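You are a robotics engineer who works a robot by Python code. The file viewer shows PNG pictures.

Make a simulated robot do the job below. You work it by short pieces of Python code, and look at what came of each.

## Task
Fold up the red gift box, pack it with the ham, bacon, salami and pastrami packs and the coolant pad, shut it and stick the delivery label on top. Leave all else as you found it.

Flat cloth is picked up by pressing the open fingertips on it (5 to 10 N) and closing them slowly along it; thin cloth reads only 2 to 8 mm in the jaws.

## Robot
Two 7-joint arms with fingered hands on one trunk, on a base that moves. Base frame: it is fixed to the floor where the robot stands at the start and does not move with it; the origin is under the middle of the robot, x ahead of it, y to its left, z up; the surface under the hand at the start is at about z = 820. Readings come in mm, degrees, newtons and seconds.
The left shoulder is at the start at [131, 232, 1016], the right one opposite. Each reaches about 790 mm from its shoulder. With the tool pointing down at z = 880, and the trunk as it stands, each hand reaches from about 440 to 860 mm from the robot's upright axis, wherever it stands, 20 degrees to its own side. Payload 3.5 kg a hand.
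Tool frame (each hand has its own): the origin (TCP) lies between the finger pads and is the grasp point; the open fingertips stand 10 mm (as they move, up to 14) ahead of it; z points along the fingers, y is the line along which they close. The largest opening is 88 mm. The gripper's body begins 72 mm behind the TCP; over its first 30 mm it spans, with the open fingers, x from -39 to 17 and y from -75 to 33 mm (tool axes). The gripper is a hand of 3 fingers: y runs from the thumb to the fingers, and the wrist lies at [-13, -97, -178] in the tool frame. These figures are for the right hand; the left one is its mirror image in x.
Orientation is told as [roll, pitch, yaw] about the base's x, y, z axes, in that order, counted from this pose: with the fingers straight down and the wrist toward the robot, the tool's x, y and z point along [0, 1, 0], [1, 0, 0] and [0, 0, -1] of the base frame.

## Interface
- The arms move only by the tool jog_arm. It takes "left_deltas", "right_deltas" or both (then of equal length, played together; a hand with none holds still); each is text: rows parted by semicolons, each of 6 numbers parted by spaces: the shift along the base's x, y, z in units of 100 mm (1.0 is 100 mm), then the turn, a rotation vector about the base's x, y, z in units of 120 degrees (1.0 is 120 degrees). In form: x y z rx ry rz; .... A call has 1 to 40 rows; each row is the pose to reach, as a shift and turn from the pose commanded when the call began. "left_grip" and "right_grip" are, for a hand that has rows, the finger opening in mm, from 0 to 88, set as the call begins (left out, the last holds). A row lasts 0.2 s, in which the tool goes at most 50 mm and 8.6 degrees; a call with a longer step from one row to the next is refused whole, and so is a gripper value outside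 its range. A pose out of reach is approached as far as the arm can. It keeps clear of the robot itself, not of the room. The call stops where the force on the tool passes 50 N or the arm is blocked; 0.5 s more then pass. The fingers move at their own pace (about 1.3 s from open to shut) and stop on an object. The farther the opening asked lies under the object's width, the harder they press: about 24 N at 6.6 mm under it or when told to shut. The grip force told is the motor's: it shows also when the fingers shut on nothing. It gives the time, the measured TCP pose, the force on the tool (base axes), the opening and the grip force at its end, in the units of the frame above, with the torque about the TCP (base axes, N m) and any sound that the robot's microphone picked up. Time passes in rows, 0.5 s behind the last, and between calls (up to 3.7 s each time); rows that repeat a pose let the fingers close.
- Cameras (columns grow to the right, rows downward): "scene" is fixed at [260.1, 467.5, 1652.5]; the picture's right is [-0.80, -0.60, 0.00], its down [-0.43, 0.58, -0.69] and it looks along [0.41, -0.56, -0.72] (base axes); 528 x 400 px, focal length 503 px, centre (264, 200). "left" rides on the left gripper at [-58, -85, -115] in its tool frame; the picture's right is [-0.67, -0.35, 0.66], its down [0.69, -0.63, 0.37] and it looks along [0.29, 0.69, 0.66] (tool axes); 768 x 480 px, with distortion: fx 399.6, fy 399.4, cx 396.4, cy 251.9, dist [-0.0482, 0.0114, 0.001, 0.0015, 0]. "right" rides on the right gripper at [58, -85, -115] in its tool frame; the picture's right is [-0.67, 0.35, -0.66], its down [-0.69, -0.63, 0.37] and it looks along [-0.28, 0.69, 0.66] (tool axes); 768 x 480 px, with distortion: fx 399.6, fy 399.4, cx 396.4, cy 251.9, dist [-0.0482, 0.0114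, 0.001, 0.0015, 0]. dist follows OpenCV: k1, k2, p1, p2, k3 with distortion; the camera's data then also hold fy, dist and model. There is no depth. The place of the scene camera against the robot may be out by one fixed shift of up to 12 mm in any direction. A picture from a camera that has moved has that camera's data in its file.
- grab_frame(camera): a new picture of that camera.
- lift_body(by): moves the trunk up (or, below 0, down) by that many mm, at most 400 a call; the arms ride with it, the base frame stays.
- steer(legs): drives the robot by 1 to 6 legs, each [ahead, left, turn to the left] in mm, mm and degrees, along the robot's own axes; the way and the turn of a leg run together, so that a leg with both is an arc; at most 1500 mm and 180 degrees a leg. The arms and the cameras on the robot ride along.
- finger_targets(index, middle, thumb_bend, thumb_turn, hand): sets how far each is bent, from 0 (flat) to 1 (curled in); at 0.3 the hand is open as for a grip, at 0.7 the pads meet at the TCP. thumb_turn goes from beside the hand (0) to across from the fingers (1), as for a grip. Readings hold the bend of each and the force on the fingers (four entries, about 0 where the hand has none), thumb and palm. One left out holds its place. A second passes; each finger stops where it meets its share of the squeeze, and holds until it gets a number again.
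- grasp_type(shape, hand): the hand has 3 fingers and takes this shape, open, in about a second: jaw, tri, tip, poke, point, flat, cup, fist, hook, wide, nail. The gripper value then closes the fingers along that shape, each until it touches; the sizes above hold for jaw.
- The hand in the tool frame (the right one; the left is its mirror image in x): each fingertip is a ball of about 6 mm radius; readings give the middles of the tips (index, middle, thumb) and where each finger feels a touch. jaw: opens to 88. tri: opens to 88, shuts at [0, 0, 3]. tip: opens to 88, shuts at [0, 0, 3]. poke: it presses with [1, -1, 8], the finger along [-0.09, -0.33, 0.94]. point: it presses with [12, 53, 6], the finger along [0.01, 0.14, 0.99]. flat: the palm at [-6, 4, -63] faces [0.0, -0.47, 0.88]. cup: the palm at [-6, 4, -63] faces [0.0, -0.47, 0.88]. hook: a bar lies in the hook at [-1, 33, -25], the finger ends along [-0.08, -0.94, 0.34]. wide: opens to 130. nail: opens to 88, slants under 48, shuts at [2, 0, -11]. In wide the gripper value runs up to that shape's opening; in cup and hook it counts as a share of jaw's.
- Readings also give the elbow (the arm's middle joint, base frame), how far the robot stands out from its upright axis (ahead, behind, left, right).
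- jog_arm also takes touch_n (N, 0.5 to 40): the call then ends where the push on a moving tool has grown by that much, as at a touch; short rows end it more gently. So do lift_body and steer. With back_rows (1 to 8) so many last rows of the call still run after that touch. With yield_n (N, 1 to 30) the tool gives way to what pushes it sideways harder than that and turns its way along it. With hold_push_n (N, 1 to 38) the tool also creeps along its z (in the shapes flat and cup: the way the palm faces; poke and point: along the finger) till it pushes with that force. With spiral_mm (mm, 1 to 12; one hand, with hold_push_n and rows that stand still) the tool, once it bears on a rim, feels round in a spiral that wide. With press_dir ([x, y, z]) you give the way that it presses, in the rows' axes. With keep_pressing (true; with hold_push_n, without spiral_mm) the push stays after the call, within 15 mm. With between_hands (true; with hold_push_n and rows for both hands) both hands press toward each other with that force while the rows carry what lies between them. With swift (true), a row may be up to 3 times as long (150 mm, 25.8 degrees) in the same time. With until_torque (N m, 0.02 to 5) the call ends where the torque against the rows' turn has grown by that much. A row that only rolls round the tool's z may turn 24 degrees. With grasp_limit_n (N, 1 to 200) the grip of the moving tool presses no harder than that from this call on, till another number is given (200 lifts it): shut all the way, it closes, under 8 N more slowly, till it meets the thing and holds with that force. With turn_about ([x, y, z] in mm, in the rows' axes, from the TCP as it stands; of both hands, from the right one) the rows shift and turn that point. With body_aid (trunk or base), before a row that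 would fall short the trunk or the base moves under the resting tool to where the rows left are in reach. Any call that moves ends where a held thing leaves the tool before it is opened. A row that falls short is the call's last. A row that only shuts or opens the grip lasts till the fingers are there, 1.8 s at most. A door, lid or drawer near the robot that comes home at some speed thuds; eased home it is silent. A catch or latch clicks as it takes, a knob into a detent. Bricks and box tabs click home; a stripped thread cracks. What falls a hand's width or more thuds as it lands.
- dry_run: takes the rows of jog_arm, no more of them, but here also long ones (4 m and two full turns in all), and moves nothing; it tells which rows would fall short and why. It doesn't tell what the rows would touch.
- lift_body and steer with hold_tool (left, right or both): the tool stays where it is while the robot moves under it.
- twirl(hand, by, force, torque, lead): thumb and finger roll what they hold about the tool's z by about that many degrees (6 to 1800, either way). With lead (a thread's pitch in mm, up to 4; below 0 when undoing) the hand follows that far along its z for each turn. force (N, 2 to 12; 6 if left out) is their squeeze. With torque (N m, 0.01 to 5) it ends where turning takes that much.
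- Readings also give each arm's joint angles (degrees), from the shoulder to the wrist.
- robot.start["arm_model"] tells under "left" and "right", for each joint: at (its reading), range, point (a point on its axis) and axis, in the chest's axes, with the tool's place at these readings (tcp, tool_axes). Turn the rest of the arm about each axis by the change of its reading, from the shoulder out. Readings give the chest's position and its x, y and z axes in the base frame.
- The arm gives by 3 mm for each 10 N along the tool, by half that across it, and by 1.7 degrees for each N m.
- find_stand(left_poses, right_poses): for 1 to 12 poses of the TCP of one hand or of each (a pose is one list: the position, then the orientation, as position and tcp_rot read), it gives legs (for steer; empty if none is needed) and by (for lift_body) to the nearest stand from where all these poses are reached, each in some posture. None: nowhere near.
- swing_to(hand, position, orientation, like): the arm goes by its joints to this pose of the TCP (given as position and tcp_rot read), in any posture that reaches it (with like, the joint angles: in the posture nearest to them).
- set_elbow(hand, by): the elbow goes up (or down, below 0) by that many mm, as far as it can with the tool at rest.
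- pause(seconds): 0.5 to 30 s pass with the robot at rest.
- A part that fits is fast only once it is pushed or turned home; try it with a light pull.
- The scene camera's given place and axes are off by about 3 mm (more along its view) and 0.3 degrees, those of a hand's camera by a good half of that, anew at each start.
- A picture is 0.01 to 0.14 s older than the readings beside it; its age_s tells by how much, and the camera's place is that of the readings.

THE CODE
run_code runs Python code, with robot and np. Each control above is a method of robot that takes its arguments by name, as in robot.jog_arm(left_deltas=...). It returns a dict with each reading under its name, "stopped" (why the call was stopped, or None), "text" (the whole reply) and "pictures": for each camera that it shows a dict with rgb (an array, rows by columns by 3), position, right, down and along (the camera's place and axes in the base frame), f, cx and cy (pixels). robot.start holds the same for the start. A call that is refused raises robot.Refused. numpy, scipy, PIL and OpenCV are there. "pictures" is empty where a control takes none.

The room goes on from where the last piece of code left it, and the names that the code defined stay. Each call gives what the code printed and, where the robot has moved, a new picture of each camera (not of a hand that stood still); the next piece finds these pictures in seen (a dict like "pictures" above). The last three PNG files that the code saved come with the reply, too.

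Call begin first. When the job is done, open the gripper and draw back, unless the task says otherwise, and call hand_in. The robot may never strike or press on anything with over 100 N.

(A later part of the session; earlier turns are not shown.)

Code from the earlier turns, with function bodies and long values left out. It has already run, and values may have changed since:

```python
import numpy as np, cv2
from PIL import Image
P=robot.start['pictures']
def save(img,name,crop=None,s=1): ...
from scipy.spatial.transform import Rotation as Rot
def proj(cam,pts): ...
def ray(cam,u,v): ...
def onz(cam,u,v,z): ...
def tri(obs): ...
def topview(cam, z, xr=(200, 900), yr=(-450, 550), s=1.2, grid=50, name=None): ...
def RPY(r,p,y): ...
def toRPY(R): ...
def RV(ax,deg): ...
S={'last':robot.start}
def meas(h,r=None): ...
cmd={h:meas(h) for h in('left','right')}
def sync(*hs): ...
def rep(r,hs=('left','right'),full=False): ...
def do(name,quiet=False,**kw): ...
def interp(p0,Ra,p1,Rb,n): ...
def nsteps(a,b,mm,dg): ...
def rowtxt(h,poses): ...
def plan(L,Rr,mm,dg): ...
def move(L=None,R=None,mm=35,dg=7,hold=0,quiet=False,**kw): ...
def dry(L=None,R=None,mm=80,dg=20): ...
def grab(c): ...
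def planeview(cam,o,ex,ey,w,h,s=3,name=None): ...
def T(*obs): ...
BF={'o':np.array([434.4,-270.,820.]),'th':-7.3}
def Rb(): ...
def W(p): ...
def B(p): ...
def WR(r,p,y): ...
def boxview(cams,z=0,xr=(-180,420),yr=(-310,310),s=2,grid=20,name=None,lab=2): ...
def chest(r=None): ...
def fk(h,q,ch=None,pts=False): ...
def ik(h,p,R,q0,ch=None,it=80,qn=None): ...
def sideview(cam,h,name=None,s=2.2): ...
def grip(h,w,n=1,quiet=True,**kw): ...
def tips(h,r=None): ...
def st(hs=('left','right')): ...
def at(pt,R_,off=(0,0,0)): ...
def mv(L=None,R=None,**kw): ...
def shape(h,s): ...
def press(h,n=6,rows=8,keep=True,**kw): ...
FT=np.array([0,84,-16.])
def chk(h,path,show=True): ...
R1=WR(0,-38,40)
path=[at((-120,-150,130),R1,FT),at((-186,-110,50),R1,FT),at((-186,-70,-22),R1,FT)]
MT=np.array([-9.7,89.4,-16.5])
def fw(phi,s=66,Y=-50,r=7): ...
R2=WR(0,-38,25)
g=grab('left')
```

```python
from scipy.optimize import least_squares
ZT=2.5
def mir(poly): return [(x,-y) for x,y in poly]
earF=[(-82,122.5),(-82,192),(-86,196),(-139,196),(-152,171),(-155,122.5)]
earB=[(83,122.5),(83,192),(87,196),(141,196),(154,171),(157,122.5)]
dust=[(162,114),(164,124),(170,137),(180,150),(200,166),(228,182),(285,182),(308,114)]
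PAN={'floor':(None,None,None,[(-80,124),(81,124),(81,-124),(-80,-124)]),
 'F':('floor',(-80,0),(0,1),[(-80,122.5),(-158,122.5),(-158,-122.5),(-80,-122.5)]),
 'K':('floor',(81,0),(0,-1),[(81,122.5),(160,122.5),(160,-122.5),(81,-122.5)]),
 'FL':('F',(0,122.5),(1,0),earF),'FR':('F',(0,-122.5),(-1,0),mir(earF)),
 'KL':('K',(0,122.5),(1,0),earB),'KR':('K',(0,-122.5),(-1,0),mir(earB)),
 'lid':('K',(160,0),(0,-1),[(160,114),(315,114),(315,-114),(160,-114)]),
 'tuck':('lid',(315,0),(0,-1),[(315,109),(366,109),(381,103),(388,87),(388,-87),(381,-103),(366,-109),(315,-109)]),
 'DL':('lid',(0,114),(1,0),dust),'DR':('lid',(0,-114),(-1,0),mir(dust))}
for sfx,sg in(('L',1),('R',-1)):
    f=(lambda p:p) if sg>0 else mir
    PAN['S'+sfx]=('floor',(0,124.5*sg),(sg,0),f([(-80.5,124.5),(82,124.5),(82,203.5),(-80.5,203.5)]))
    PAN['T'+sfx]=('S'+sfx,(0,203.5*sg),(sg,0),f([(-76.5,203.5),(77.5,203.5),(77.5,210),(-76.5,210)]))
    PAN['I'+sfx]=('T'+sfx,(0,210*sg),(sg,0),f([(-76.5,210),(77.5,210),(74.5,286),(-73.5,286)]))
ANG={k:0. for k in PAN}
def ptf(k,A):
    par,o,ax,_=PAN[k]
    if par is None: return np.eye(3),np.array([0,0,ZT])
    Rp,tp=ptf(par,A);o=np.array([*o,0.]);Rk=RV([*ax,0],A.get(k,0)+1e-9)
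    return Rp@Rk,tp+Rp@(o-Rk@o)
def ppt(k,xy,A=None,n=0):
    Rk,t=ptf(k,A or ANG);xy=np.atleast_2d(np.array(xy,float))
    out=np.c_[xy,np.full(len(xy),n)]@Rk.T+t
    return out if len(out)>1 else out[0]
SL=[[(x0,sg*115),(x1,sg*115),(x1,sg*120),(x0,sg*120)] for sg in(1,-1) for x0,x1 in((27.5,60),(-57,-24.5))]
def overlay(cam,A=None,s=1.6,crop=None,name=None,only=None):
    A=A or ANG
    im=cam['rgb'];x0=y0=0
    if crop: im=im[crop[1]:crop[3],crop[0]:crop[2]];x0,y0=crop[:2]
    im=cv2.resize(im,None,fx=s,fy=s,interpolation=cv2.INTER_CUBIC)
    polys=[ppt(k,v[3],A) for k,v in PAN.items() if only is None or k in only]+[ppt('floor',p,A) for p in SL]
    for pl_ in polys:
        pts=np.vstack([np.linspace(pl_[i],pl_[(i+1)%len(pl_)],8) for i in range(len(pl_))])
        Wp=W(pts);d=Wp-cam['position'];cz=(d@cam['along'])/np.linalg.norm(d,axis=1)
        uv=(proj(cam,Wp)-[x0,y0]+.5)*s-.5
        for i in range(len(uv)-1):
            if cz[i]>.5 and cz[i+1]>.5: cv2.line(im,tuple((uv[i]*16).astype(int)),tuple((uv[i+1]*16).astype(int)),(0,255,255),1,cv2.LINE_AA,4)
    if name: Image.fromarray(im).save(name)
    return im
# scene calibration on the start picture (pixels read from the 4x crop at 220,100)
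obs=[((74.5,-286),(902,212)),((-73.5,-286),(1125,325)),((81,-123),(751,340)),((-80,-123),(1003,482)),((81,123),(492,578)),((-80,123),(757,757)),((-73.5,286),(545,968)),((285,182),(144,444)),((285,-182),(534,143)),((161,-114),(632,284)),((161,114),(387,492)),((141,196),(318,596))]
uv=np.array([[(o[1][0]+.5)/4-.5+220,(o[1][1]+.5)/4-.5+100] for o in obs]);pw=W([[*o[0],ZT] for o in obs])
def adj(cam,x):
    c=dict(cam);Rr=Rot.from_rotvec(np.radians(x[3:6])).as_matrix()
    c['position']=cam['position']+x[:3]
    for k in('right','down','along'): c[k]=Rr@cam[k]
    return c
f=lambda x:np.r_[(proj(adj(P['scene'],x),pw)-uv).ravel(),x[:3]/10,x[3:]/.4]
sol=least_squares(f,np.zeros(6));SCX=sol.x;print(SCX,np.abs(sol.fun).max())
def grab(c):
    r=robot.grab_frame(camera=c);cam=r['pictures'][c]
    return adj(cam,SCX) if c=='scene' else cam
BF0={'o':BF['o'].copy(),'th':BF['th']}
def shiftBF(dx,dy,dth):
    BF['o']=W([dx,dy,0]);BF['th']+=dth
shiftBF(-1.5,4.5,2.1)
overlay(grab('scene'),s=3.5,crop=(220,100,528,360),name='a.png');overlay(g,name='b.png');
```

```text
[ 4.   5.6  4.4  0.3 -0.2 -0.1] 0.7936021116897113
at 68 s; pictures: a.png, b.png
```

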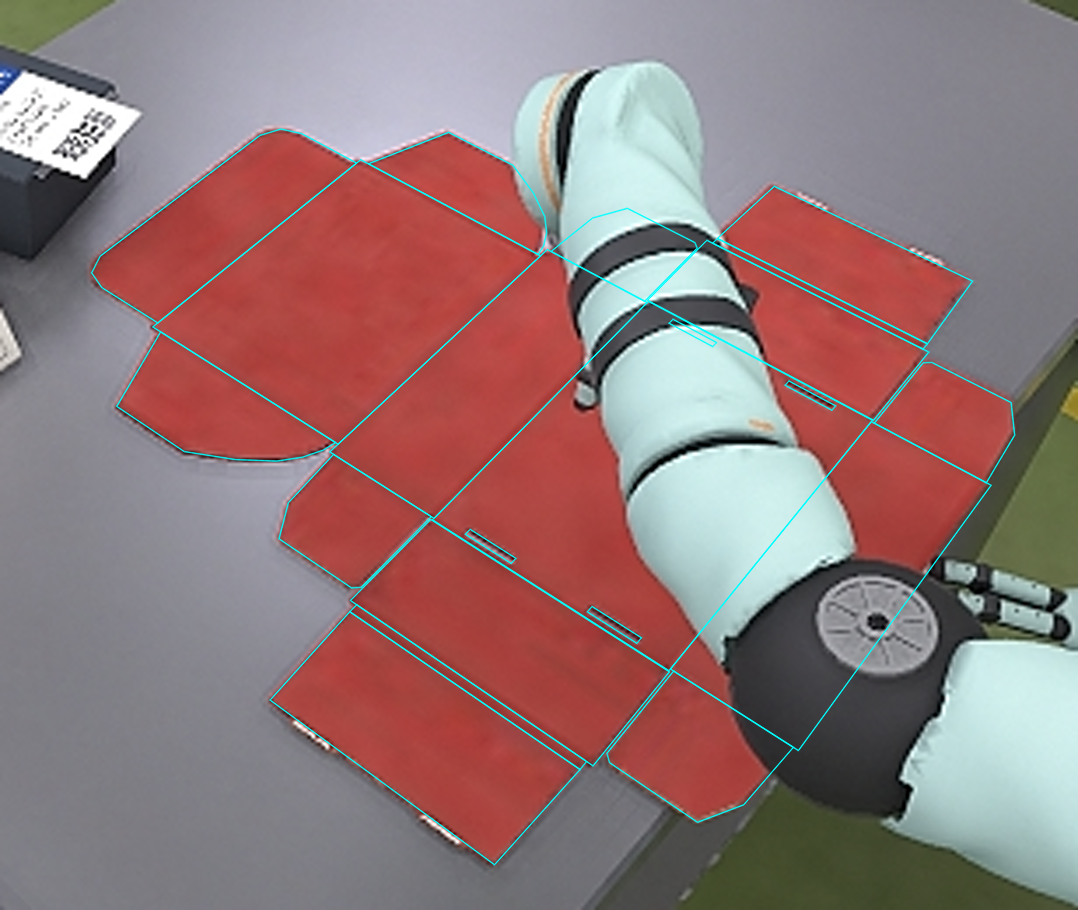

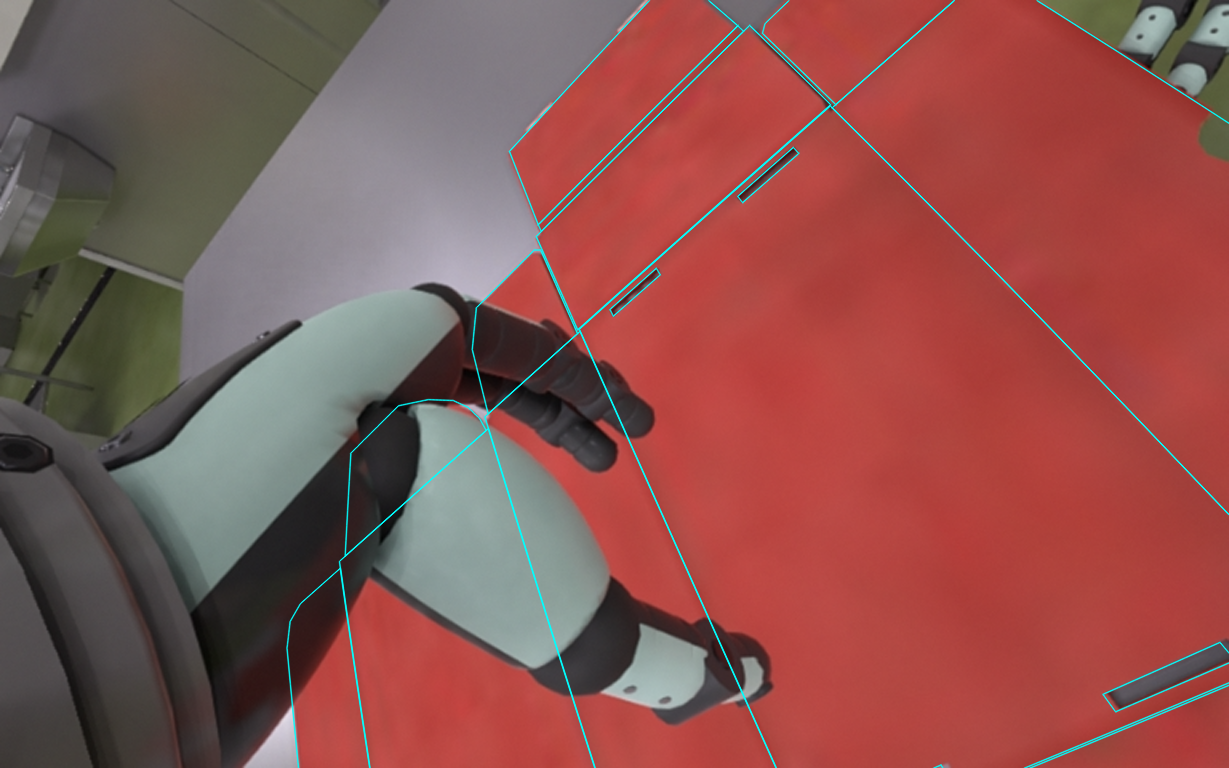

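```python
RL=Rb()@RV([0,1,0],12)@RPY(0,0,-88)
r=mv(L=at((-22,10,25),RL),left_grip=88)
r=mv(L=at((-22,10,0),RL),touch_n=3,mm=4)
r=press('left',14,rows=10,press_dir=[0,0,-1])
R2=WR(0,-38,22)
r=mv(R=[at(fw(ph,Y=-38),R2,MT) for ph in(0,10,20,30,45)],mm=6,hold=3);st(['left'])
r=mv(R=[at(fw(ph,Y=-38),R2,MT) for ph in(60,)],mm=6,hold=3);st(['left'])
```

```text
L B [-22.5   9.1  25. ] rpy [-11.7   0.8 -88.4] F [ 1.  -0.2  1.2] tips [[-26.8, -39.3, 24.1], [-11.3, -39.9, 20.2], [-24.1, 59.4, 25.3]] ff [0.0, 0.1, 0.0, 0.0, 0.1, 0.0] w 80.7 q [74, 28, -59, 58, 128, -83, -26]
STOPPED: stopped in row 4 (left hand): the force on the tool changed by as much as was asked; the commanded pose now lies on the row's line, as far along as the tool got
["stopped in row 4 (left hand): the force on the tool changed by as much as was asked; the commanded pose now lies on the row's line, as far along as the tool got"]
L B [-20.8  10.5  14.6] rpy [-11.8   0.7 -88.3] F [0.8 0.1 1. ] tips [[-24.6, -40.2, 13.1], [-11.4, -39.1, 8.7], [-22.5, 60.8, 14.8]] ff [0.1, 0.4, 0.1, 0.0, 0.1, 0.0] w 80.6 q [74, 27, -59, 56, 127, -82, -27]
L B [-19.6  10.   15.1] rpy [-11.4  -0.8 -88.4] F [-1.9  4.7 14.5] tips [[-23.4, -40.7, 14.9], [-10.3, -39.9, 10.5], [-21.2, 60.3, 14.0]] ff [0.1, 14.7, 0.1, 0.0, 0.0, 0.0] w 80.8 q [73, 27, -58, 56, 127, -82, -29]
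R B [-192.2  -50.1  -23. ] rpy [ -0.4 -37.5  22.3] F [-2.   0.5 -5. ] tips [[-148.4, -20.8, 42.4], [-133.9, -33.3, 44.3], [-193.2, -12.7, 36.3]] ff [0.0, 5.2, 0.0, 0.0, 0.1, 0.1] w 0.1 q [-18, -1, -28, 124, 7, -31, -3]
L B [-20.3   9.   12.7] rpy [-11.5  -0.7 -88.2] F [ 1.2 -0.3 12.3] tips [[-24.0, -41.7, 12.5], [-8.7, -42.2, 9.7], [-22.0, 59.3, 11.7]] ff [0.0, 12.3, 0.0, 0.0, 0.0, 0.1] w 80.9 q [73, 27, -58, 56, 127, -82, -29]
R B [-179.1  -48.4  -12.4] rpy [ -0.5 -37.8  22.1] F [-1.6  1.  -4. ] tips [[-135.5, -19.4, 53.2], [-122.9, -35.6, 60.9], [-180.3, -11.0, 46.9]] ff [0.1, 4.3, 0.1, 0.1, 0.0, 0.1] w 0.1 q [-15, -1, -28, 125, 6, -34, 0]
L B [-20.1   8.   14.7] rpy [-11.4  -0.9 -88.1] F [ 2.2 -2.9 14.4] tips [[-23.7, -42.8, 14.6], [-10.6, -43.3, 11.1], [-21.9, 58.2, 13.5]] ff [0.0, 14.2, 0.1, 0.1, 0.0, 0.0] w 81.1 q [73, 26, -58, 55, 127, -82, -29]
at 78 s; pictures: scene, right, left
```

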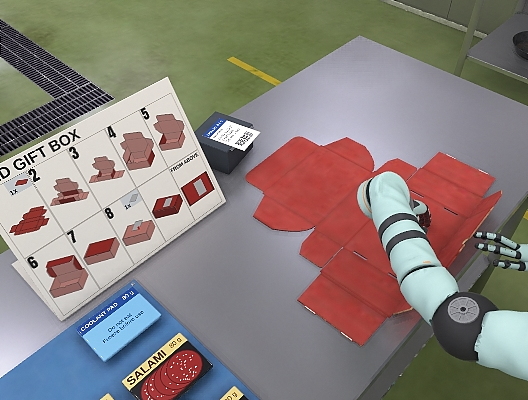

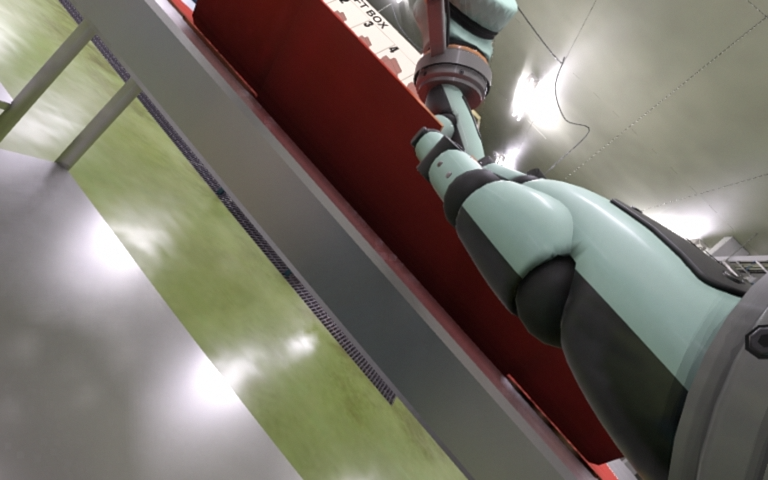

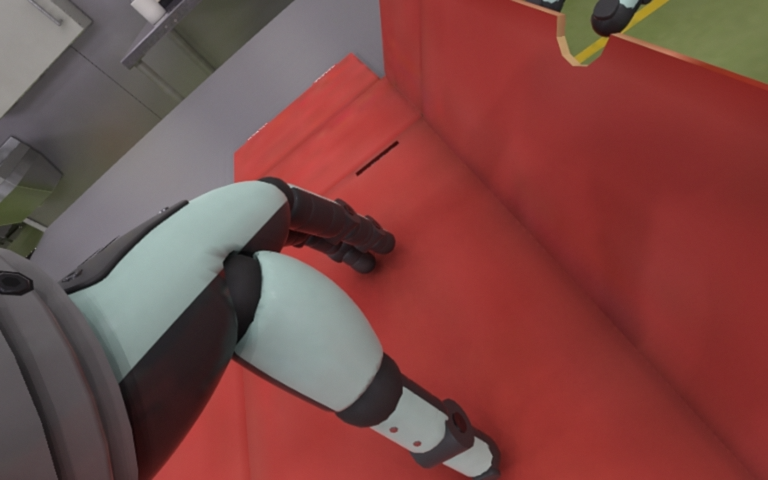

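```python
r=mv(R=[at(fw(ph,Y=-42,s=64),WR(0,pt,22),MT) for ph,pt in((70,-35),(80,-31),(90,-27),(100,-23))],mm=5,hold=3);st(['left'])
ANG['F']=98
overlay(grab('scene'),s=3.5,crop=(220,100,528,360),name='a.png');overlay(grab('left'),name='b.png');
```

```text
R B [-151.   -59.9   15.2] rpy [ -0.3 -23.7  22.4] F [-2.3 -0.  -0.1] tips [[-94.1, -25.2, 66.4], [-78.3, -40.5, 66.0], [-139.3, -17.3, 69.7]] ff [0.1, 3.1, 0.1, 0.1, 0.0, 0.0] w 0.1 q [4, 6, -28, 129, 16, -73, 28]
L B [-19.4   6.5  13.9] rpy [-11.3  -0.9 -88. ] F [ 4.1 -3.  13.9] tips [[-22.9, -44.2, 13.8], [-10.1, -44.2, 9.7], [-21.3, 56.8, 12.7]] ff [0.1, 14.1, 0.0, 0.0, 0.0, 0.0] w 85.8 q [73, 27, -58, 56, 127, -81, -29]
at 82 s; pictures: scene, right, left, a.png, b.png
```

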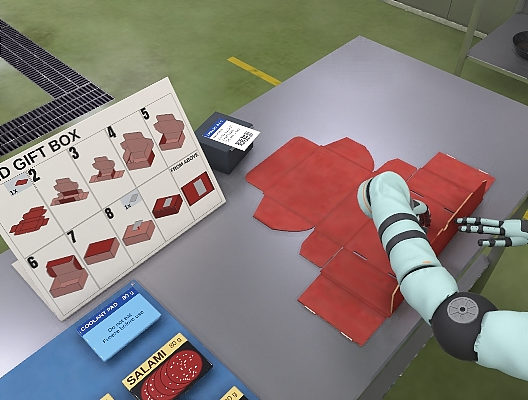

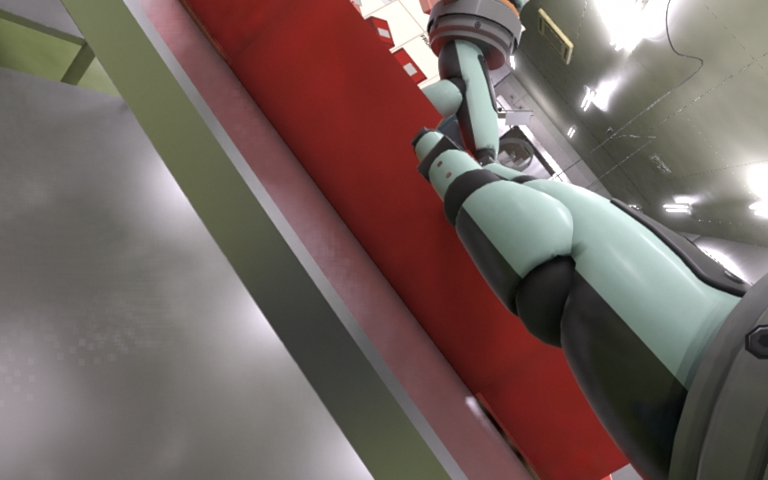

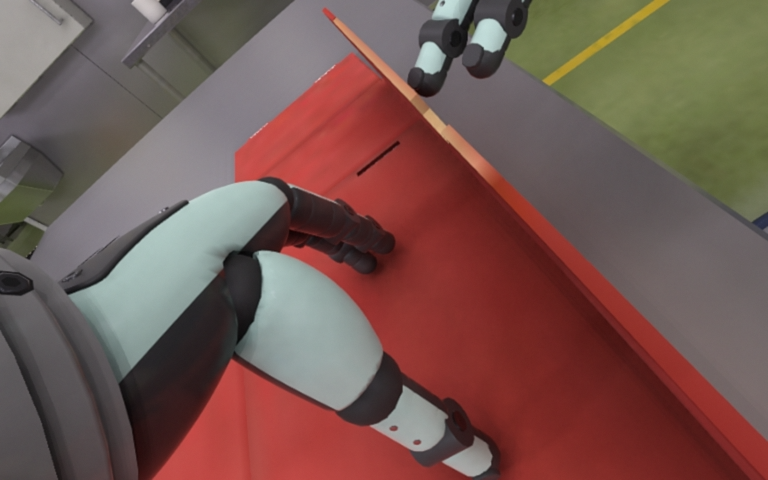

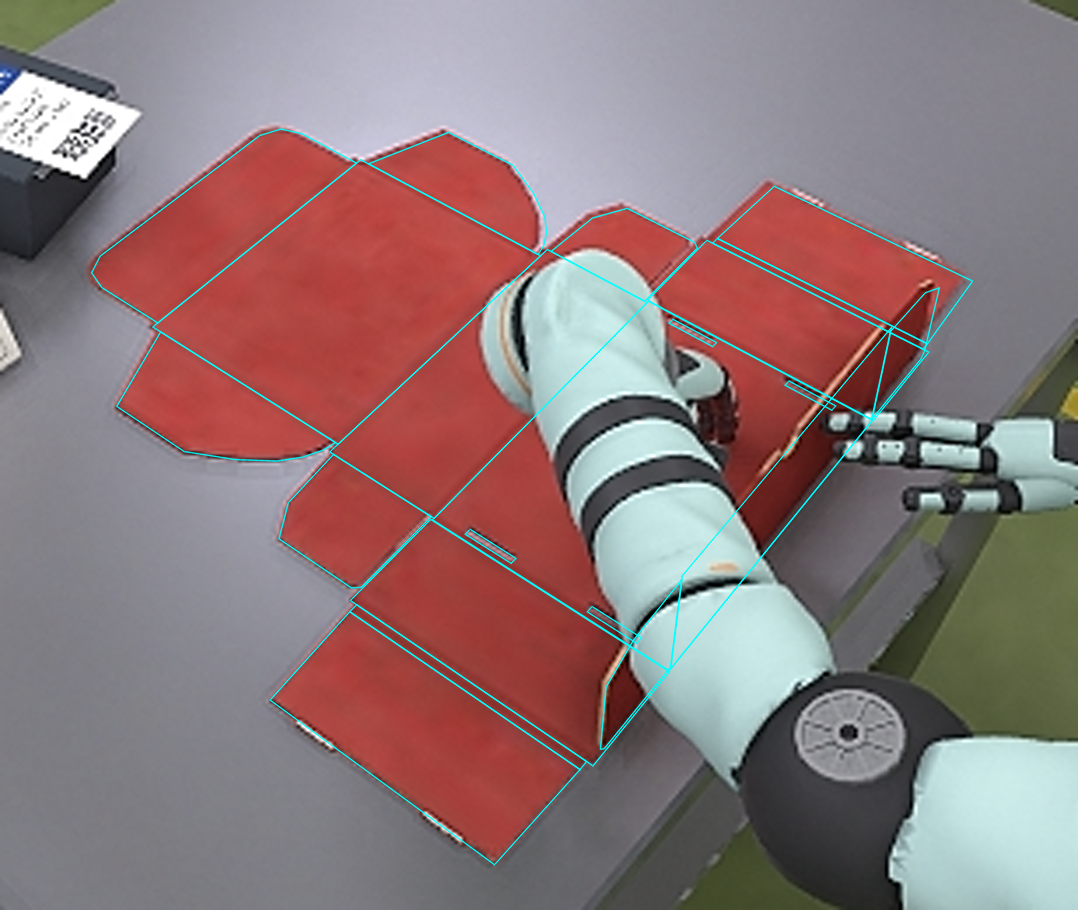

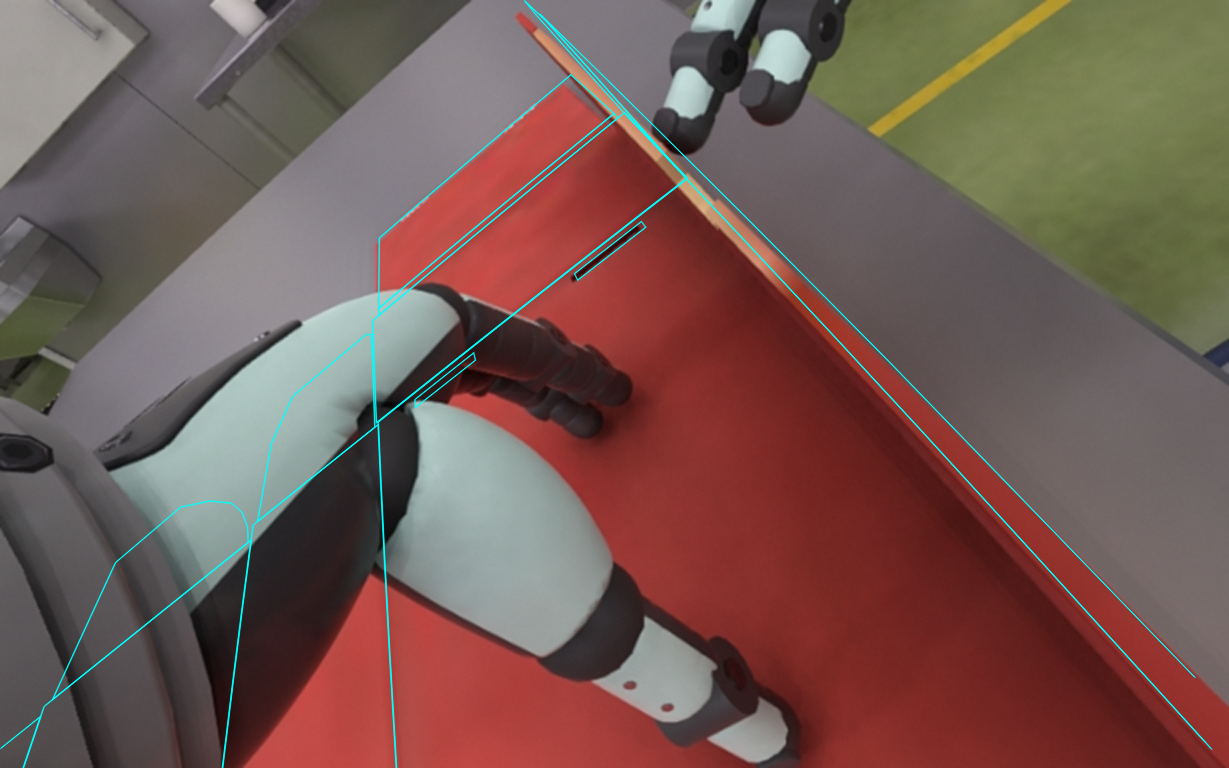

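```python
r=mv(R=[at(fw(ph,Y=-42,s=64),WR(0,-23,22),MT) for ph in(85,70,55)]+[at((-150,-42,60),WR(0,-23,22),MT)],mm=6,hold=2)
def fan(cam,k,xys,angs,s=2,crop=None,name=None):
    im=cam['rgb'];x0=y0=0
    if crop: im=im[crop[1]:crop[3],crop[0]:crop[2]];x0,y0=crop[:2]
    im=cv2.resize(im,None,fx=s,fy=s,interpolation=cv2.INTER_CUBIC)
    for a in angs:
        A=dict(ANG);A[k]=a
        for kk,xy in xys:
            uv=(proj(cam,W(ppt(kk,xy,A)))[0]-[x0,y0]+.5)*s-.5
            if abs(uv).max()<5000:
                cv2.circle(im,tuple(uv.round().astype(int)),2,(0,255,255),-1);cv2.putText(im,str(a),tuple(uv.round().astype(int)+[3,-3]),0,.35,(255,255,0),1)
    if name: Image.fromarray(im).save(name)
    return im
fan(grab('scene'),'F',[('FR',(-139,-196)),('FL',(-139,196)),('F',(-158,-122))],range(50,111,10),s=6,crop=(370,150,528,340),name='a.png');
```

```text
R B [-225.3  -60.5    9.9] rpy [ -0.1 -22.8  22.1] F [-0.4  0.8  0.8] tips [[-167.6, -25.9, 60.1], [-152.5, -40.7, 60.0], [-212.7, -17.9, 64.0]] ff [0.0, 0.0, 0.0, 0.0, 0.0, 0.0] w 0.1 q [-6, 13, -38, 139, 6, -72, 35]
at 86 s; pictures: scene, right, a.png
```

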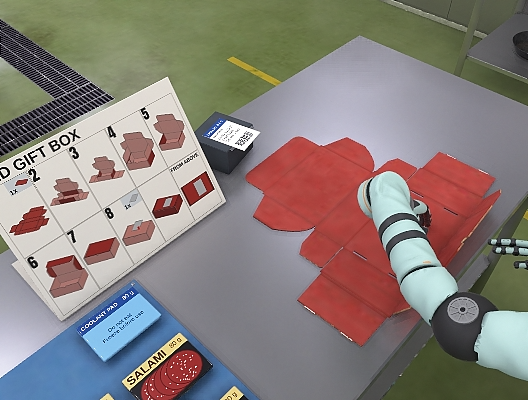

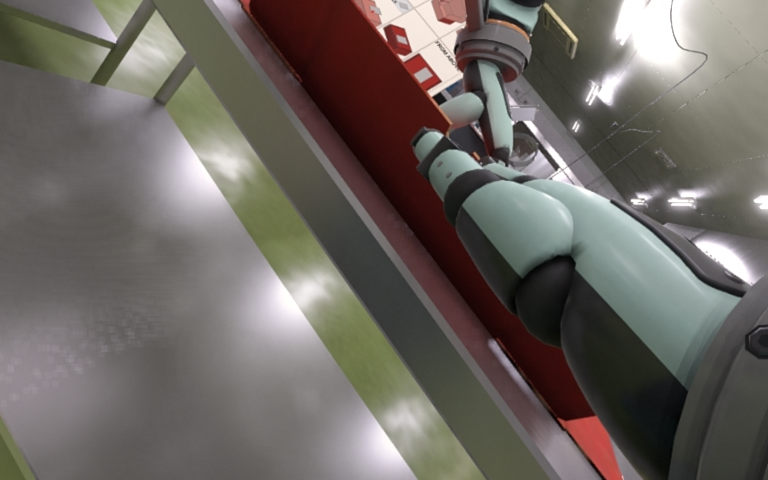

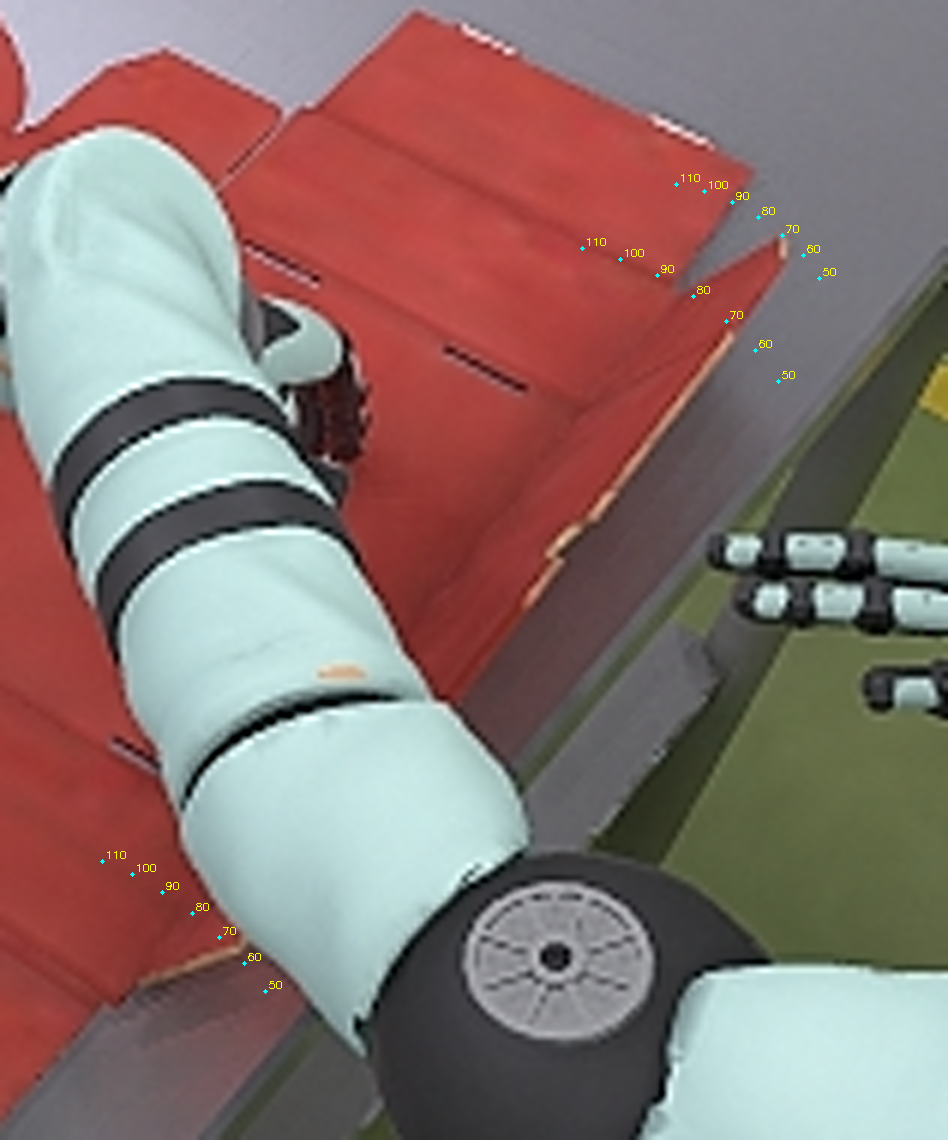

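```python
r=mv(R=[at(fw(ph,Y=-42,s=64),WR(0,pt,22),MT) for ph,pt in((62,-23),(80,-23),(100,-21),(112,-17),(125,-12))],mm=5,hold=5);st(['left'])
a=fan(grab('scene'),'F',[('FR',(-139,-196)),('FL',(-139,196)),('F',(-158,-122))],range(70,141,10),s=5,crop=(370,150,528,340))
r=mv(R=[at(fw(ph,Y=-42,s=64),WR(0,-18,22),MT) for ph in(110,95,80)]+[at((-125,-42,75),WR(0,-18,22),MT)],mm=6,hold=2)
b=fan(grab('scene'),'F',[('FR',(-139,-196)),('FL',(-139,196)),('F',(-158,-122))],range(70,141,10),s=5,crop=(370,150,528,340))
Image.fromarray(np.hstack([a,b])).save('a.png')
```

```text
R B [-131.3  -63.4   23.5] rpy [ -0.2 -12.2  22.3] F [-4.6 -0.  -1.4] tips [[-66.1, -25.5, 60.6], [-50.6, -40.3, 57.8], [-110.0, -17.0, 71.5]] ff [0.0, 6.6, 0.0, 0.0, 0.0, 0.1] w 0.1 q [20, 13, -30, 126, 32, -97, 48]
L B [-21.2   7.9  14.2] rpy [-11.4  -0.8 -88.1] F [ 2.2 -1.4 14.1] tips [[-24.8, -42.9, 14.0], [-11.4, -41.4, 10.6], [-23.0, 58.1, 13.1]] ff [0.1, 14.1, 0.0, 0.0, 0.0, 0.1] w 85.6 q [73, 27, -58, 56, 127, -82, -29]
R B [-202.1  -61.5   30.9] rpy [  0.2 -17.7  22.1] F [0.7 0.2 0.1] tips [[-140.5, -25.4, 75.0], [-124.7, -40.2, 73.0], [-185.1, -17.3, 82.5]] ff [0.0, 0.0, 0.0, 0.1, 0.0, 0.0] w 0.1 q [8, 16, -38, 139, 20, -92, 49]
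at 95 s; pictures: scene, right, a.png
```

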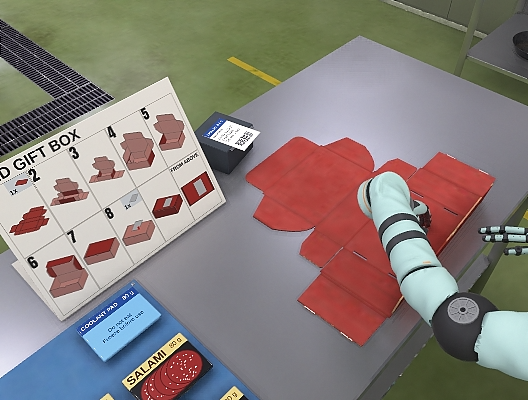

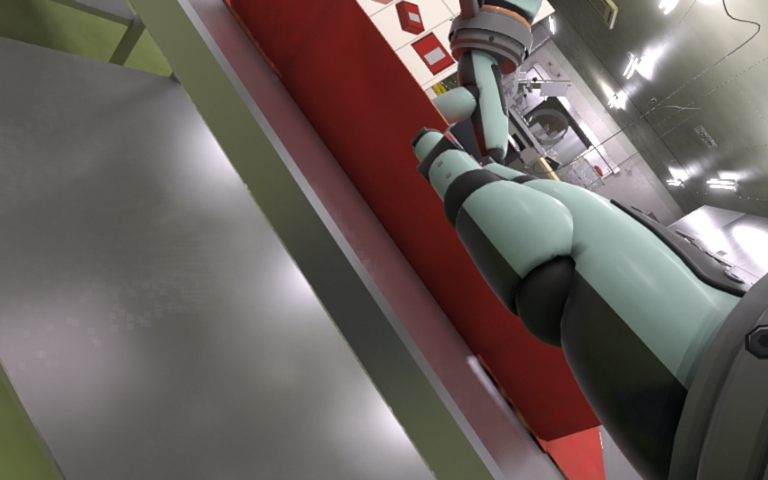

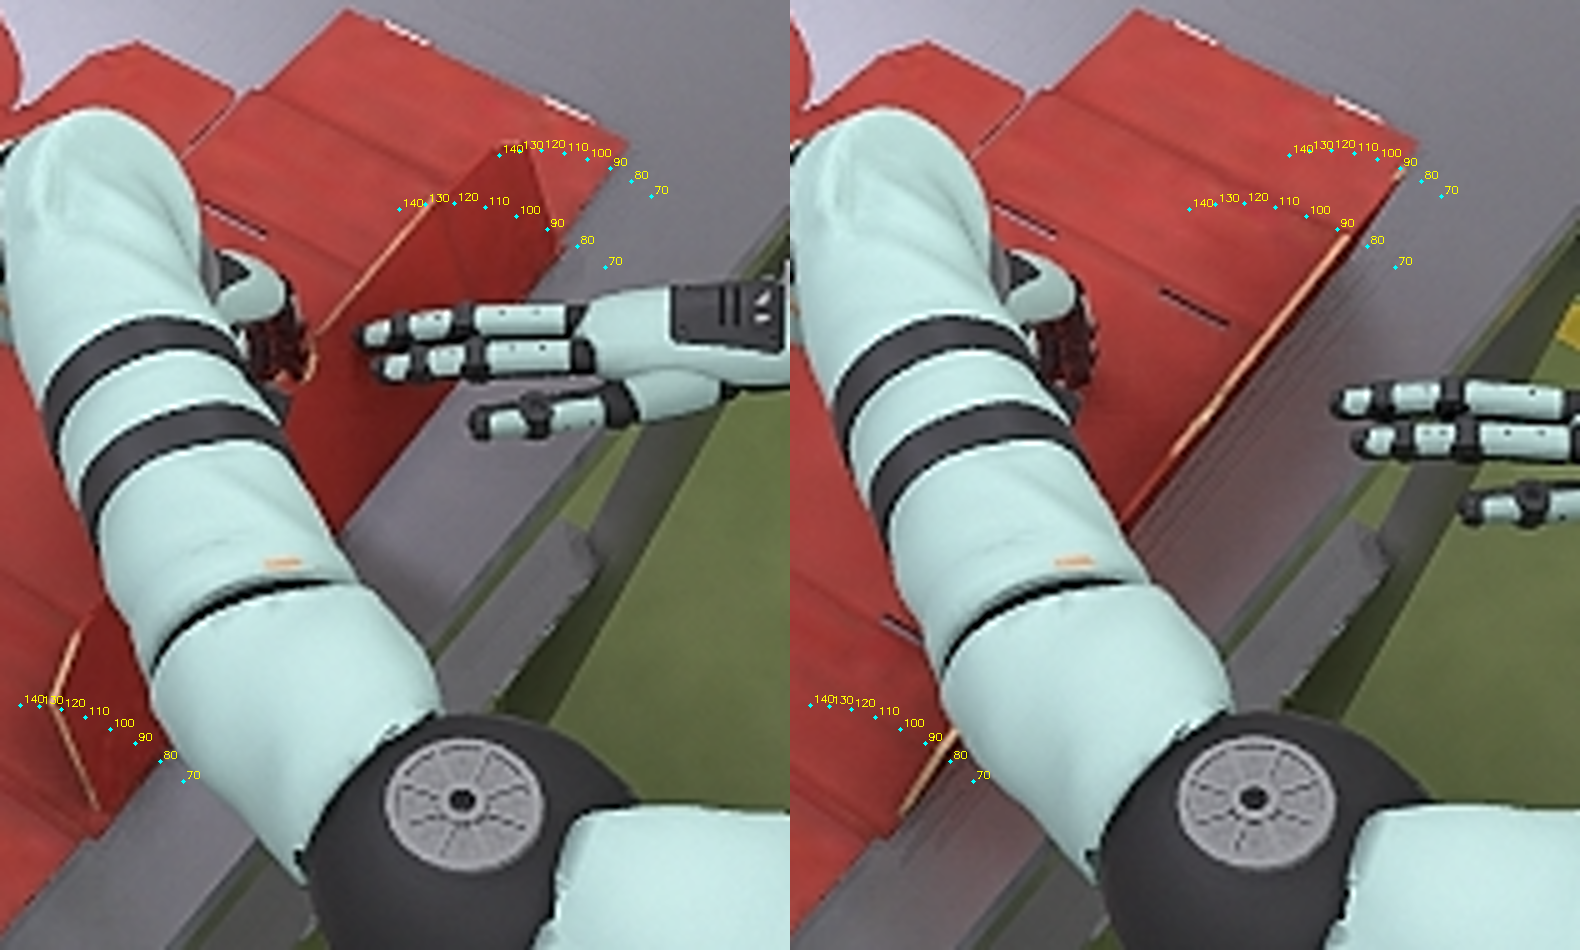

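```python
ANG['F']=85
def handcaps(h,sh='jaw',w=88):
    C=[]
    def cap(n,a,b,r): C.append((n,np.array(a,float),np.array(b,float),r))
    cap('palm',(5,-35,-98),(6,26,-68),12);cap('palm',(-12,-35,-98),(-10,26,-68),12)
    c=np.array([-13,-54,-121.]);u=np.array([1,0,0.]);v=np.array([0,.8,-.6])
    ring=[c+28*(np.cos(a)*u+np.sin(a)*v) for a in np.linspace(0,2*np.pi,9)]
    for a,b in zip(ring,ring[1:]): cap('flange',a,b,15)
    cap('wrist',(-13,-80,-156),(-13,-97,-178),44)
    cap('cam',(63,-93,-124),(63,-93,-124),22);cap('cam',(20,-65,-122),(63,-93,-124),8)
    I=lambda a,b,c_:np.array([np.interp(w,[0,30,88],[a[i],b[i],c_[i]]) for i in range(2)])
    if sh=='jaw':
        for n,x in(('index',6),('middle',-9)):
            pts=[(28,-66),I((24,-26),(38,-26),(44,-30)),I((13,-8),(32,-6),(50,-12)),(w/2+6,3)]
            for a,b,r in zip(pts,pts[1:],(8,7.5,6.3)): cap(n,(x,*a),(x,*b),r)
        pts=[(-22,-70),I((-20,-42),(-30,-44),(-34,-44)),I((-13,-10),(-30,-12),(-46,-14)),(-w/2-6,2)]
        for a,b,r,x in zip(pts,pts[1:],(13,8,6.3),(6,2,0)): cap('thumb',(x,*a),(x,*b),r)
    elif sh=='flat':
        for n,x,t in(('index',10,(81,-20)),('middle',-9.5,(89,-16.5))):
            pts=[(28,-66),(58,-43),(t[0]-11,t[1]-13),t]
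            for a,b,r in zip(pts,pts[1:],(8,7.5,6.3)): cap(n,(x,*a),(x,*b),r)
        cap('thumb',(15,-15,-75),(27,10,-60),13);cap('thumb',(27,10,-60),(35,47,-39),7.5)
    elif sh=='point':
        pts=[(7,28,-66),(9,46,-33),(11,53,-12),(12,54,0)]
        for a,b,r in zip(pts,pts[1:],(8,7.5,6.3)): cap('index',a,b,r)
        cap('middle',(-9,28,-66),(-9,12,-28),8);cap('middle',(-9,12,-28),(-8,-6,-42),8)
        cap('thumb',(10,-15,-72),(15,-3,-46),13);cap('thumb',(15,-3,-46),(15,26,-22),7.5)
    elif sh=='poke':
        pts=[(6,28,-66),(4,20,-28),(2,8,-10),(1,4,3)]
        for a,b,r in zip(pts,pts[1:],(8,7.5,6.3)): cap('index',a,b,r)
        cap('middle',(-9,28,-66),(-9,29,-27),8);cap('middle',(-9,29,-27),(-8,-3,-33),8)
        cap('thumb',(6,-22,-70),(8,-29,-44),13);cap('thumb',(8,-29,-44),(10,-10,-22),8);cap('thumb',(10,-10,-22),(11,3,-30),7)
    m=np.array([-1,1,1.]) if h=='left' else np.ones(3)
    return [(n,a*m,b*m,r) for n,a,b,r in C]
def handpts(h,pose,sh,w,J=None):
    N=[];Pp=[];Rr=[]
    for n,a,b,r in handcaps(h,sh,w):
        k=max(2,int(np.linalg.norm(b-a)/5)+1)
        Pp.append(B(np.linspace(a,b,k)@pose[1].T+pose[0]));N+=[n]*k;Rr+=[r]*k
    if J is not None:
        Pp.append(B(np.linspace(J[5][1],J[3][1],20)));N+=['forearm']*20;Rr+=[50]*20
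        Pp.append(B(np.array([J[5][1]])));N+=['wristbody'];Rr+=[62]
    return np.array(N),np.vstack(Pp),np.array(Rr,float)
def polydist(k,A,pts,G=None):
    Rk,t=ptf(k,A)
    if G is not None: Rk,t=G[0]@Rk,G[0]@t+G[1]
    l=(pts-t)@Rk;poly=np.array(PAN[k][3],float);p=l[:,:2]
    d=np.full(len(p),1e9);ins=np.zeros(len(p),bool)
    for a,b in zip(poly,np.roll(poly,-1,0)):
        e=b-a;tt=np.clip((p-a)@e/(e@e),0,1);d=np.minimum(d,np.linalg.norm(p-a-tt[:,None]*e,axis=1))
        if a[1]!=b[1]: ins^=((a[1]>p[:,1])!=(b[1]>p[:,1]))&(p[:,0]<(b[0]-a[0])*(p[:,1]-a[1])/(b[1]-a[1])+a[0])
    d[ins]=0
    return np.hypot(d,l[:,2]+1.2)-1.3
def clear(h,pose,sh='jaw',w=88,A=None,J=None,G=None,thr=15):
    A=A or ANG;N,pts,rr=handpts(h,pose,sh,w,J);res=[]
    for k in PAN:
        d=polydist(k,A,pts,G)-rr
        for n in set(N[d<thr]): res.append((round(float(d[N==n].min())),str(n),k))
    Wp=B0(W(pts));d=np.hypot(np.maximum(-131-Wp[:,0],0),np.maximum(pts[:,2],0))-rr
    for n in set(N[d<thr]): res.append((round(float(d[N==n].min())),str(n),'table'))
    return ' '.join('%s-%s:%d'%(n,k,d) for d,n,k in sorted(res))
def B0(p): return (np.array(p,float)-BF0['o'])@RV([0,0,1],BF0['th'])
def sim(h,path,sh='jaw',w=88,As=None,Gs=None,thr=12,q0=None,ch=None):
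    q=np.array(S['last'][h+'_joint angles'] if q0 is None else q0,float);prev=cmd[h] if q0 is None else path[0]
    for i,(p,R_) in enumerate(path):
        for pp,RR in interp(*prev,p,R_,nsteps(prev,(p,R_),60,15)):
            q,e,ea,J=ik(h,pp,RR,q,it=15,ch=ch)
        prev=(p,R_)
        print(B(p).round(),q.round().astype(int),'ERR %.0f %.0f'%(e,ea) if e>2 or ea>1 else '',clear(h,(p,R_),sh,w,As[i] if As else None,J,Gs[i] if Gs else None,thr))
    return q
def hh(pl,pr,shl='jaw',wl=88,shr='jaw',wr=88):
    N1,p1,r1=handpts('left',pl,shl,wl);N2,p2,r2=handpts('right',pr,shr,wr)
    d=np.linalg.norm(p1[:,None]-p2[None],axis=2)-r1[:,None]-r2[None];i,j=np.unravel_index(d.argmin(),d.shape);return round(d.min()),str(N1[i]),str(N2[j])
sync('left')
r=mv(L=[at((-15,10,60),RL),at((10,120,170),WR(0,0,-70))],R=[at((-130,-80,150),WR(0,-18,35),MT),at((-30,-200,190),WR(0,-10,50))])
r=do('steer',legs=[[100,0,0]],quiet=True);st();print(r['robot x, y, heading'],B([*r['robot x, y, heading'][:2],820]),r['stopped'])
```

```text
OFF left 174.7 21.8
t: 95.4
left_position: [418.4, -253.3, 856.3]
left_tcp_rot: [-12.3, 1.6, -93.3]
left_contact_force: [-1.0, 0.6, 0.8]
left_wrist_torque: [0.01, 0.02, 0.01]
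left_width: 85.5
left_grip_force: 0.2
left_shape: jaw
left_bend: [0.31, 0.31, 0.3, 0.97]
left_finger forces: [0.1, 0.0, 0.0, 0.1, 0.1, 0.1]
left_
OFF right 243.9 24.1
t: 95.4
left_position: [418.4, -253.3, 856.3]
left_tcp_rot: [-12.3, 1.6, -93.3]
left_contact_force: [-1.0, 0.6, 0.8]
left_wrist_torque: [0.01, 0.02, 0.01]
left_width: 85.5
left_grip_force: 0.2
left_shape: jaw
left_bend: [0.31, 0.31, 0.3, 0.97]
left_finger forces: [0.1, 0.0, 0.0, 0.1, 0.1, 0.1]
left_
['right hand out of reach, approached as far as the arm can: row 2 (row 2: joint 4 at its end (1 is at the shoulder); short by 26.0 mm and 4.0 degrees)']
L B [-16.1  10.6  36.3] rpy [-12.3   1.6 -88.1] F [-1.1  0.5  0.8] tips [[-19.7, -40.1, 34.1], [-5.8, -38.2, 29.9], [-18.0, 60.9, 37.3]] ff [0.1, 0.0, 0.0, 0.1, 0.1, 0.1] w 85.5 q [76, 28, -59, 56, 129, -85, -24]
R B [-200.   -82.    60.8] rpy [ -0.1 -17.8  27.2] F [0.1 0.1 0. ] tips [[-141.8, -40.5, 105.0], [-124.9, -53.8, 103.1], [-187.0, -36.3, 112.3]] ff [0.0, 0.0, 0.0, 0.0, 0.1, 0.0] w 0.1 q [5, 9, -26, 144, 34, -98, 34]
L B [83.  10.3 37.2] rpy [-12.3   1.7 -88.1] F [-0.6 -0.4 -0.3] tips [[79.4, -40.4, 34.9], [93.4, -38.5, 30.7], [81.2, 60.6, 38.3]] ff [0.0, 0.1, 0.0, 0.0, 0.0, 0.1] w 85.5 q [76, 28, -59, 56, 129, -85, -24]
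R B [-99.9 -83.4  61. ] rpy [ -0.1 -17.8  27.2] F [-0.   0.2  0.1] tips [[-41.8, -41.9, 105.2], [-24.8, -55.2, 103.3], [-87.0, -37.6, 112.5]] ff [0.0, 0.1, 0.0, 0.0, 0.0, 0.0] w 0.1 q [5, 9, -26, 144, 33, -98, 34]
[-37.7, -228.6, -6.1] [-472.6   -6.1    0. ] None
at 97 s; pictures: scene, right, left
```

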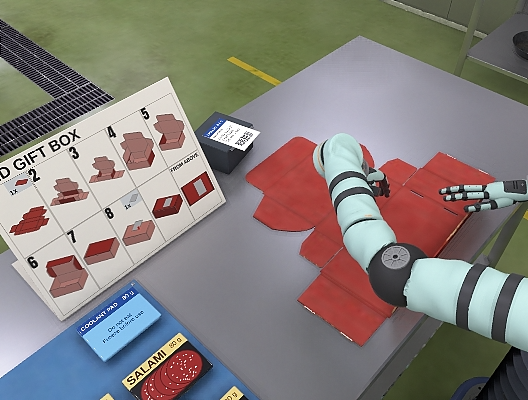

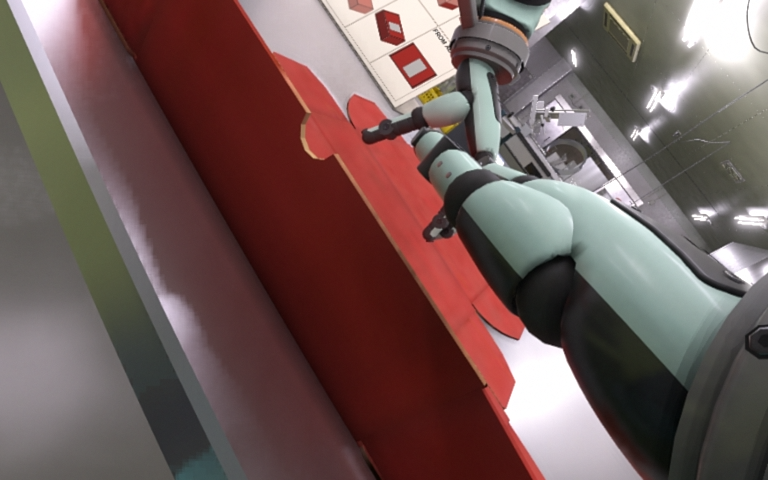

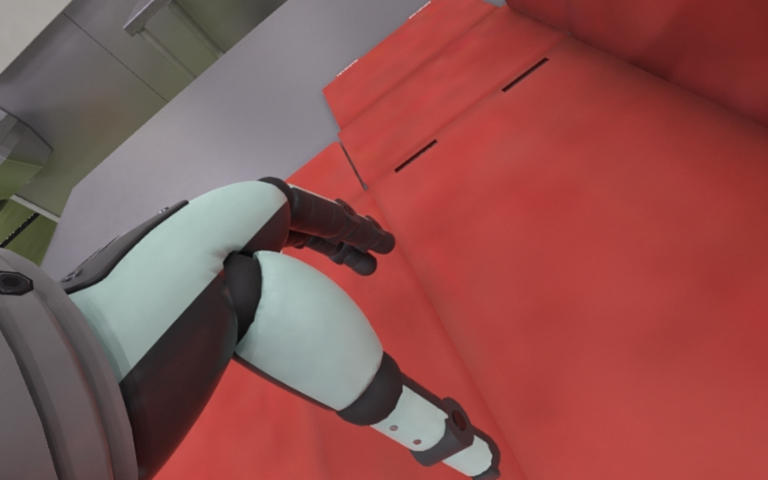

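```python
class Halt(Exception): pass
def mv(L=None,R=None,ok=False,**kw):
    want={h:(w if isinstance(w,tuple) else w[-1]) for h,w in(('left',L),('right',R)) if w is not None}
    import io,contextlib
    buf=io.StringIO()
    with contextlib.redirect_stdout(buf): r=move(L,R,quiet=True,**kw)
    extra=[l[:230] for l in r['text'].split('\n') if not l.startswith(('left_','right_','t:','trunk travel','robot x','stands out','chest ','left joints allow','right joints allow'))]
    if extra: print(extra)
    st(list(want))
    if not ok and 'touch_n' not in kw and (r['stopped'] or 'OFF' in buf.getvalue()): raise Halt(str(r['stopped'])+' '+buf.getvalue()[:30])
    return r
def Gback(a):
    Rg=RV([0,1,0],a+1e-9);o=np.array([81,0,ZT]);return Rg,o-Rg@o
def gp(a,p): G=Gback(a);return G[0]@np.array(p,float)+G[1]
pin=at((112,35,12),WR(0,0,-88))
angs=[0,15,30,40,50]
As=[dict(ANG,K=a) for a in angs];Gs=[Gback(a) for a in angs]
sim('left',[pin]*5,As=As,Gs=Gs,thr=30)
print()
pth=[at(gp(a,ppt('F',(-140,-40))),WR(0,-12+a*.6,0)) for a in angs]
sim('right',[at((-40,-150,170),WR(0,-10,35))]+pth,w=3,As=[ANG]+As,Gs=[Gs[0]]+Gs)
print([hh(pin,p,wr=3) for p in pth])
```

```text
[112.  35.  12.] [ 71  30 -57  59 118 -75 -35]  index-K:0 middle-K:0 thumb-K:1 index-table:3 middle-table:3 thumb-table:4 index-floor:20 thumb-floor:23
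[112.  35.  12.] [ 71  30 -57  59 118 -75 -35]  index-K:0 middle-K:0 thumb-K:1 index-table:3 middle-table:3 thumb-table:4 index-floor:21 thumb-floor:23
[112.  35.  12.] [ 71  30 -57  59 118 -75 -35]  index-K:0 middle-K:0 thumb-K:1 index-table:3 middle-table:3 thumb-table:4 index-floor:21 thumb-floor:23 forearm-FL:25
[112.  35.  12.] [ 71  30 -57  59 118 -75 -35]  index-K:0 middle-K:0 forearm-FL:1 thumb-K:1 index-table:3 middle-table:3 thumb-table:4 index-floor:21 thumb-floor:24 forearm-F:30
[112.  35.  12.] [ 71  30 -57  59 118 -75 -35]  forearm-FL:-21 index-K:0 middle-K:0 thumb-K:1 index-table:3 middle-table:3 thumb-table:4 forearm-F:10 cam-F:19 cam-FL:19 index-floor:21 thumb-floor:24 wristbody-F:27 wristbody-FL:29

[ -40. -150.  170.] [  36   13    2  137   96 -148   61]  
[-85. -40.  62.] [  18    0  -42  132   15 -126   77]  thumb-F:-2 index-F:1 middle-F:1
[-64. -40. 103.] [  25  -17  -28  128   25 -143   70]  thumb-F:-2 index-F:2 middle-F:2
[-33. -40. 137.] [  39  -23  -10  118   39 -163   77] ERR 27 4 thumb-F:-2 index-F:2 middle-F:2
[ -8. -40. 155.] [  51  -23    5  110   37 -164   74] ERR 63 8 thumb-F:-3 index-F:2 middle-F:2
[ 20. -40. 168.] [  65  -23   20  100   33 -164   70] ERR 85 11 thumb-F:-3 index-F:2 middle-F:2
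[(158, 'palm', 'index'), (141, 'palm', 'index'), (124, 'palm', 'index'), (114, 'palm', 'index'), (102, 'flange', 'index')]
at 97 s; pictures: none, as the robot has not moved
```

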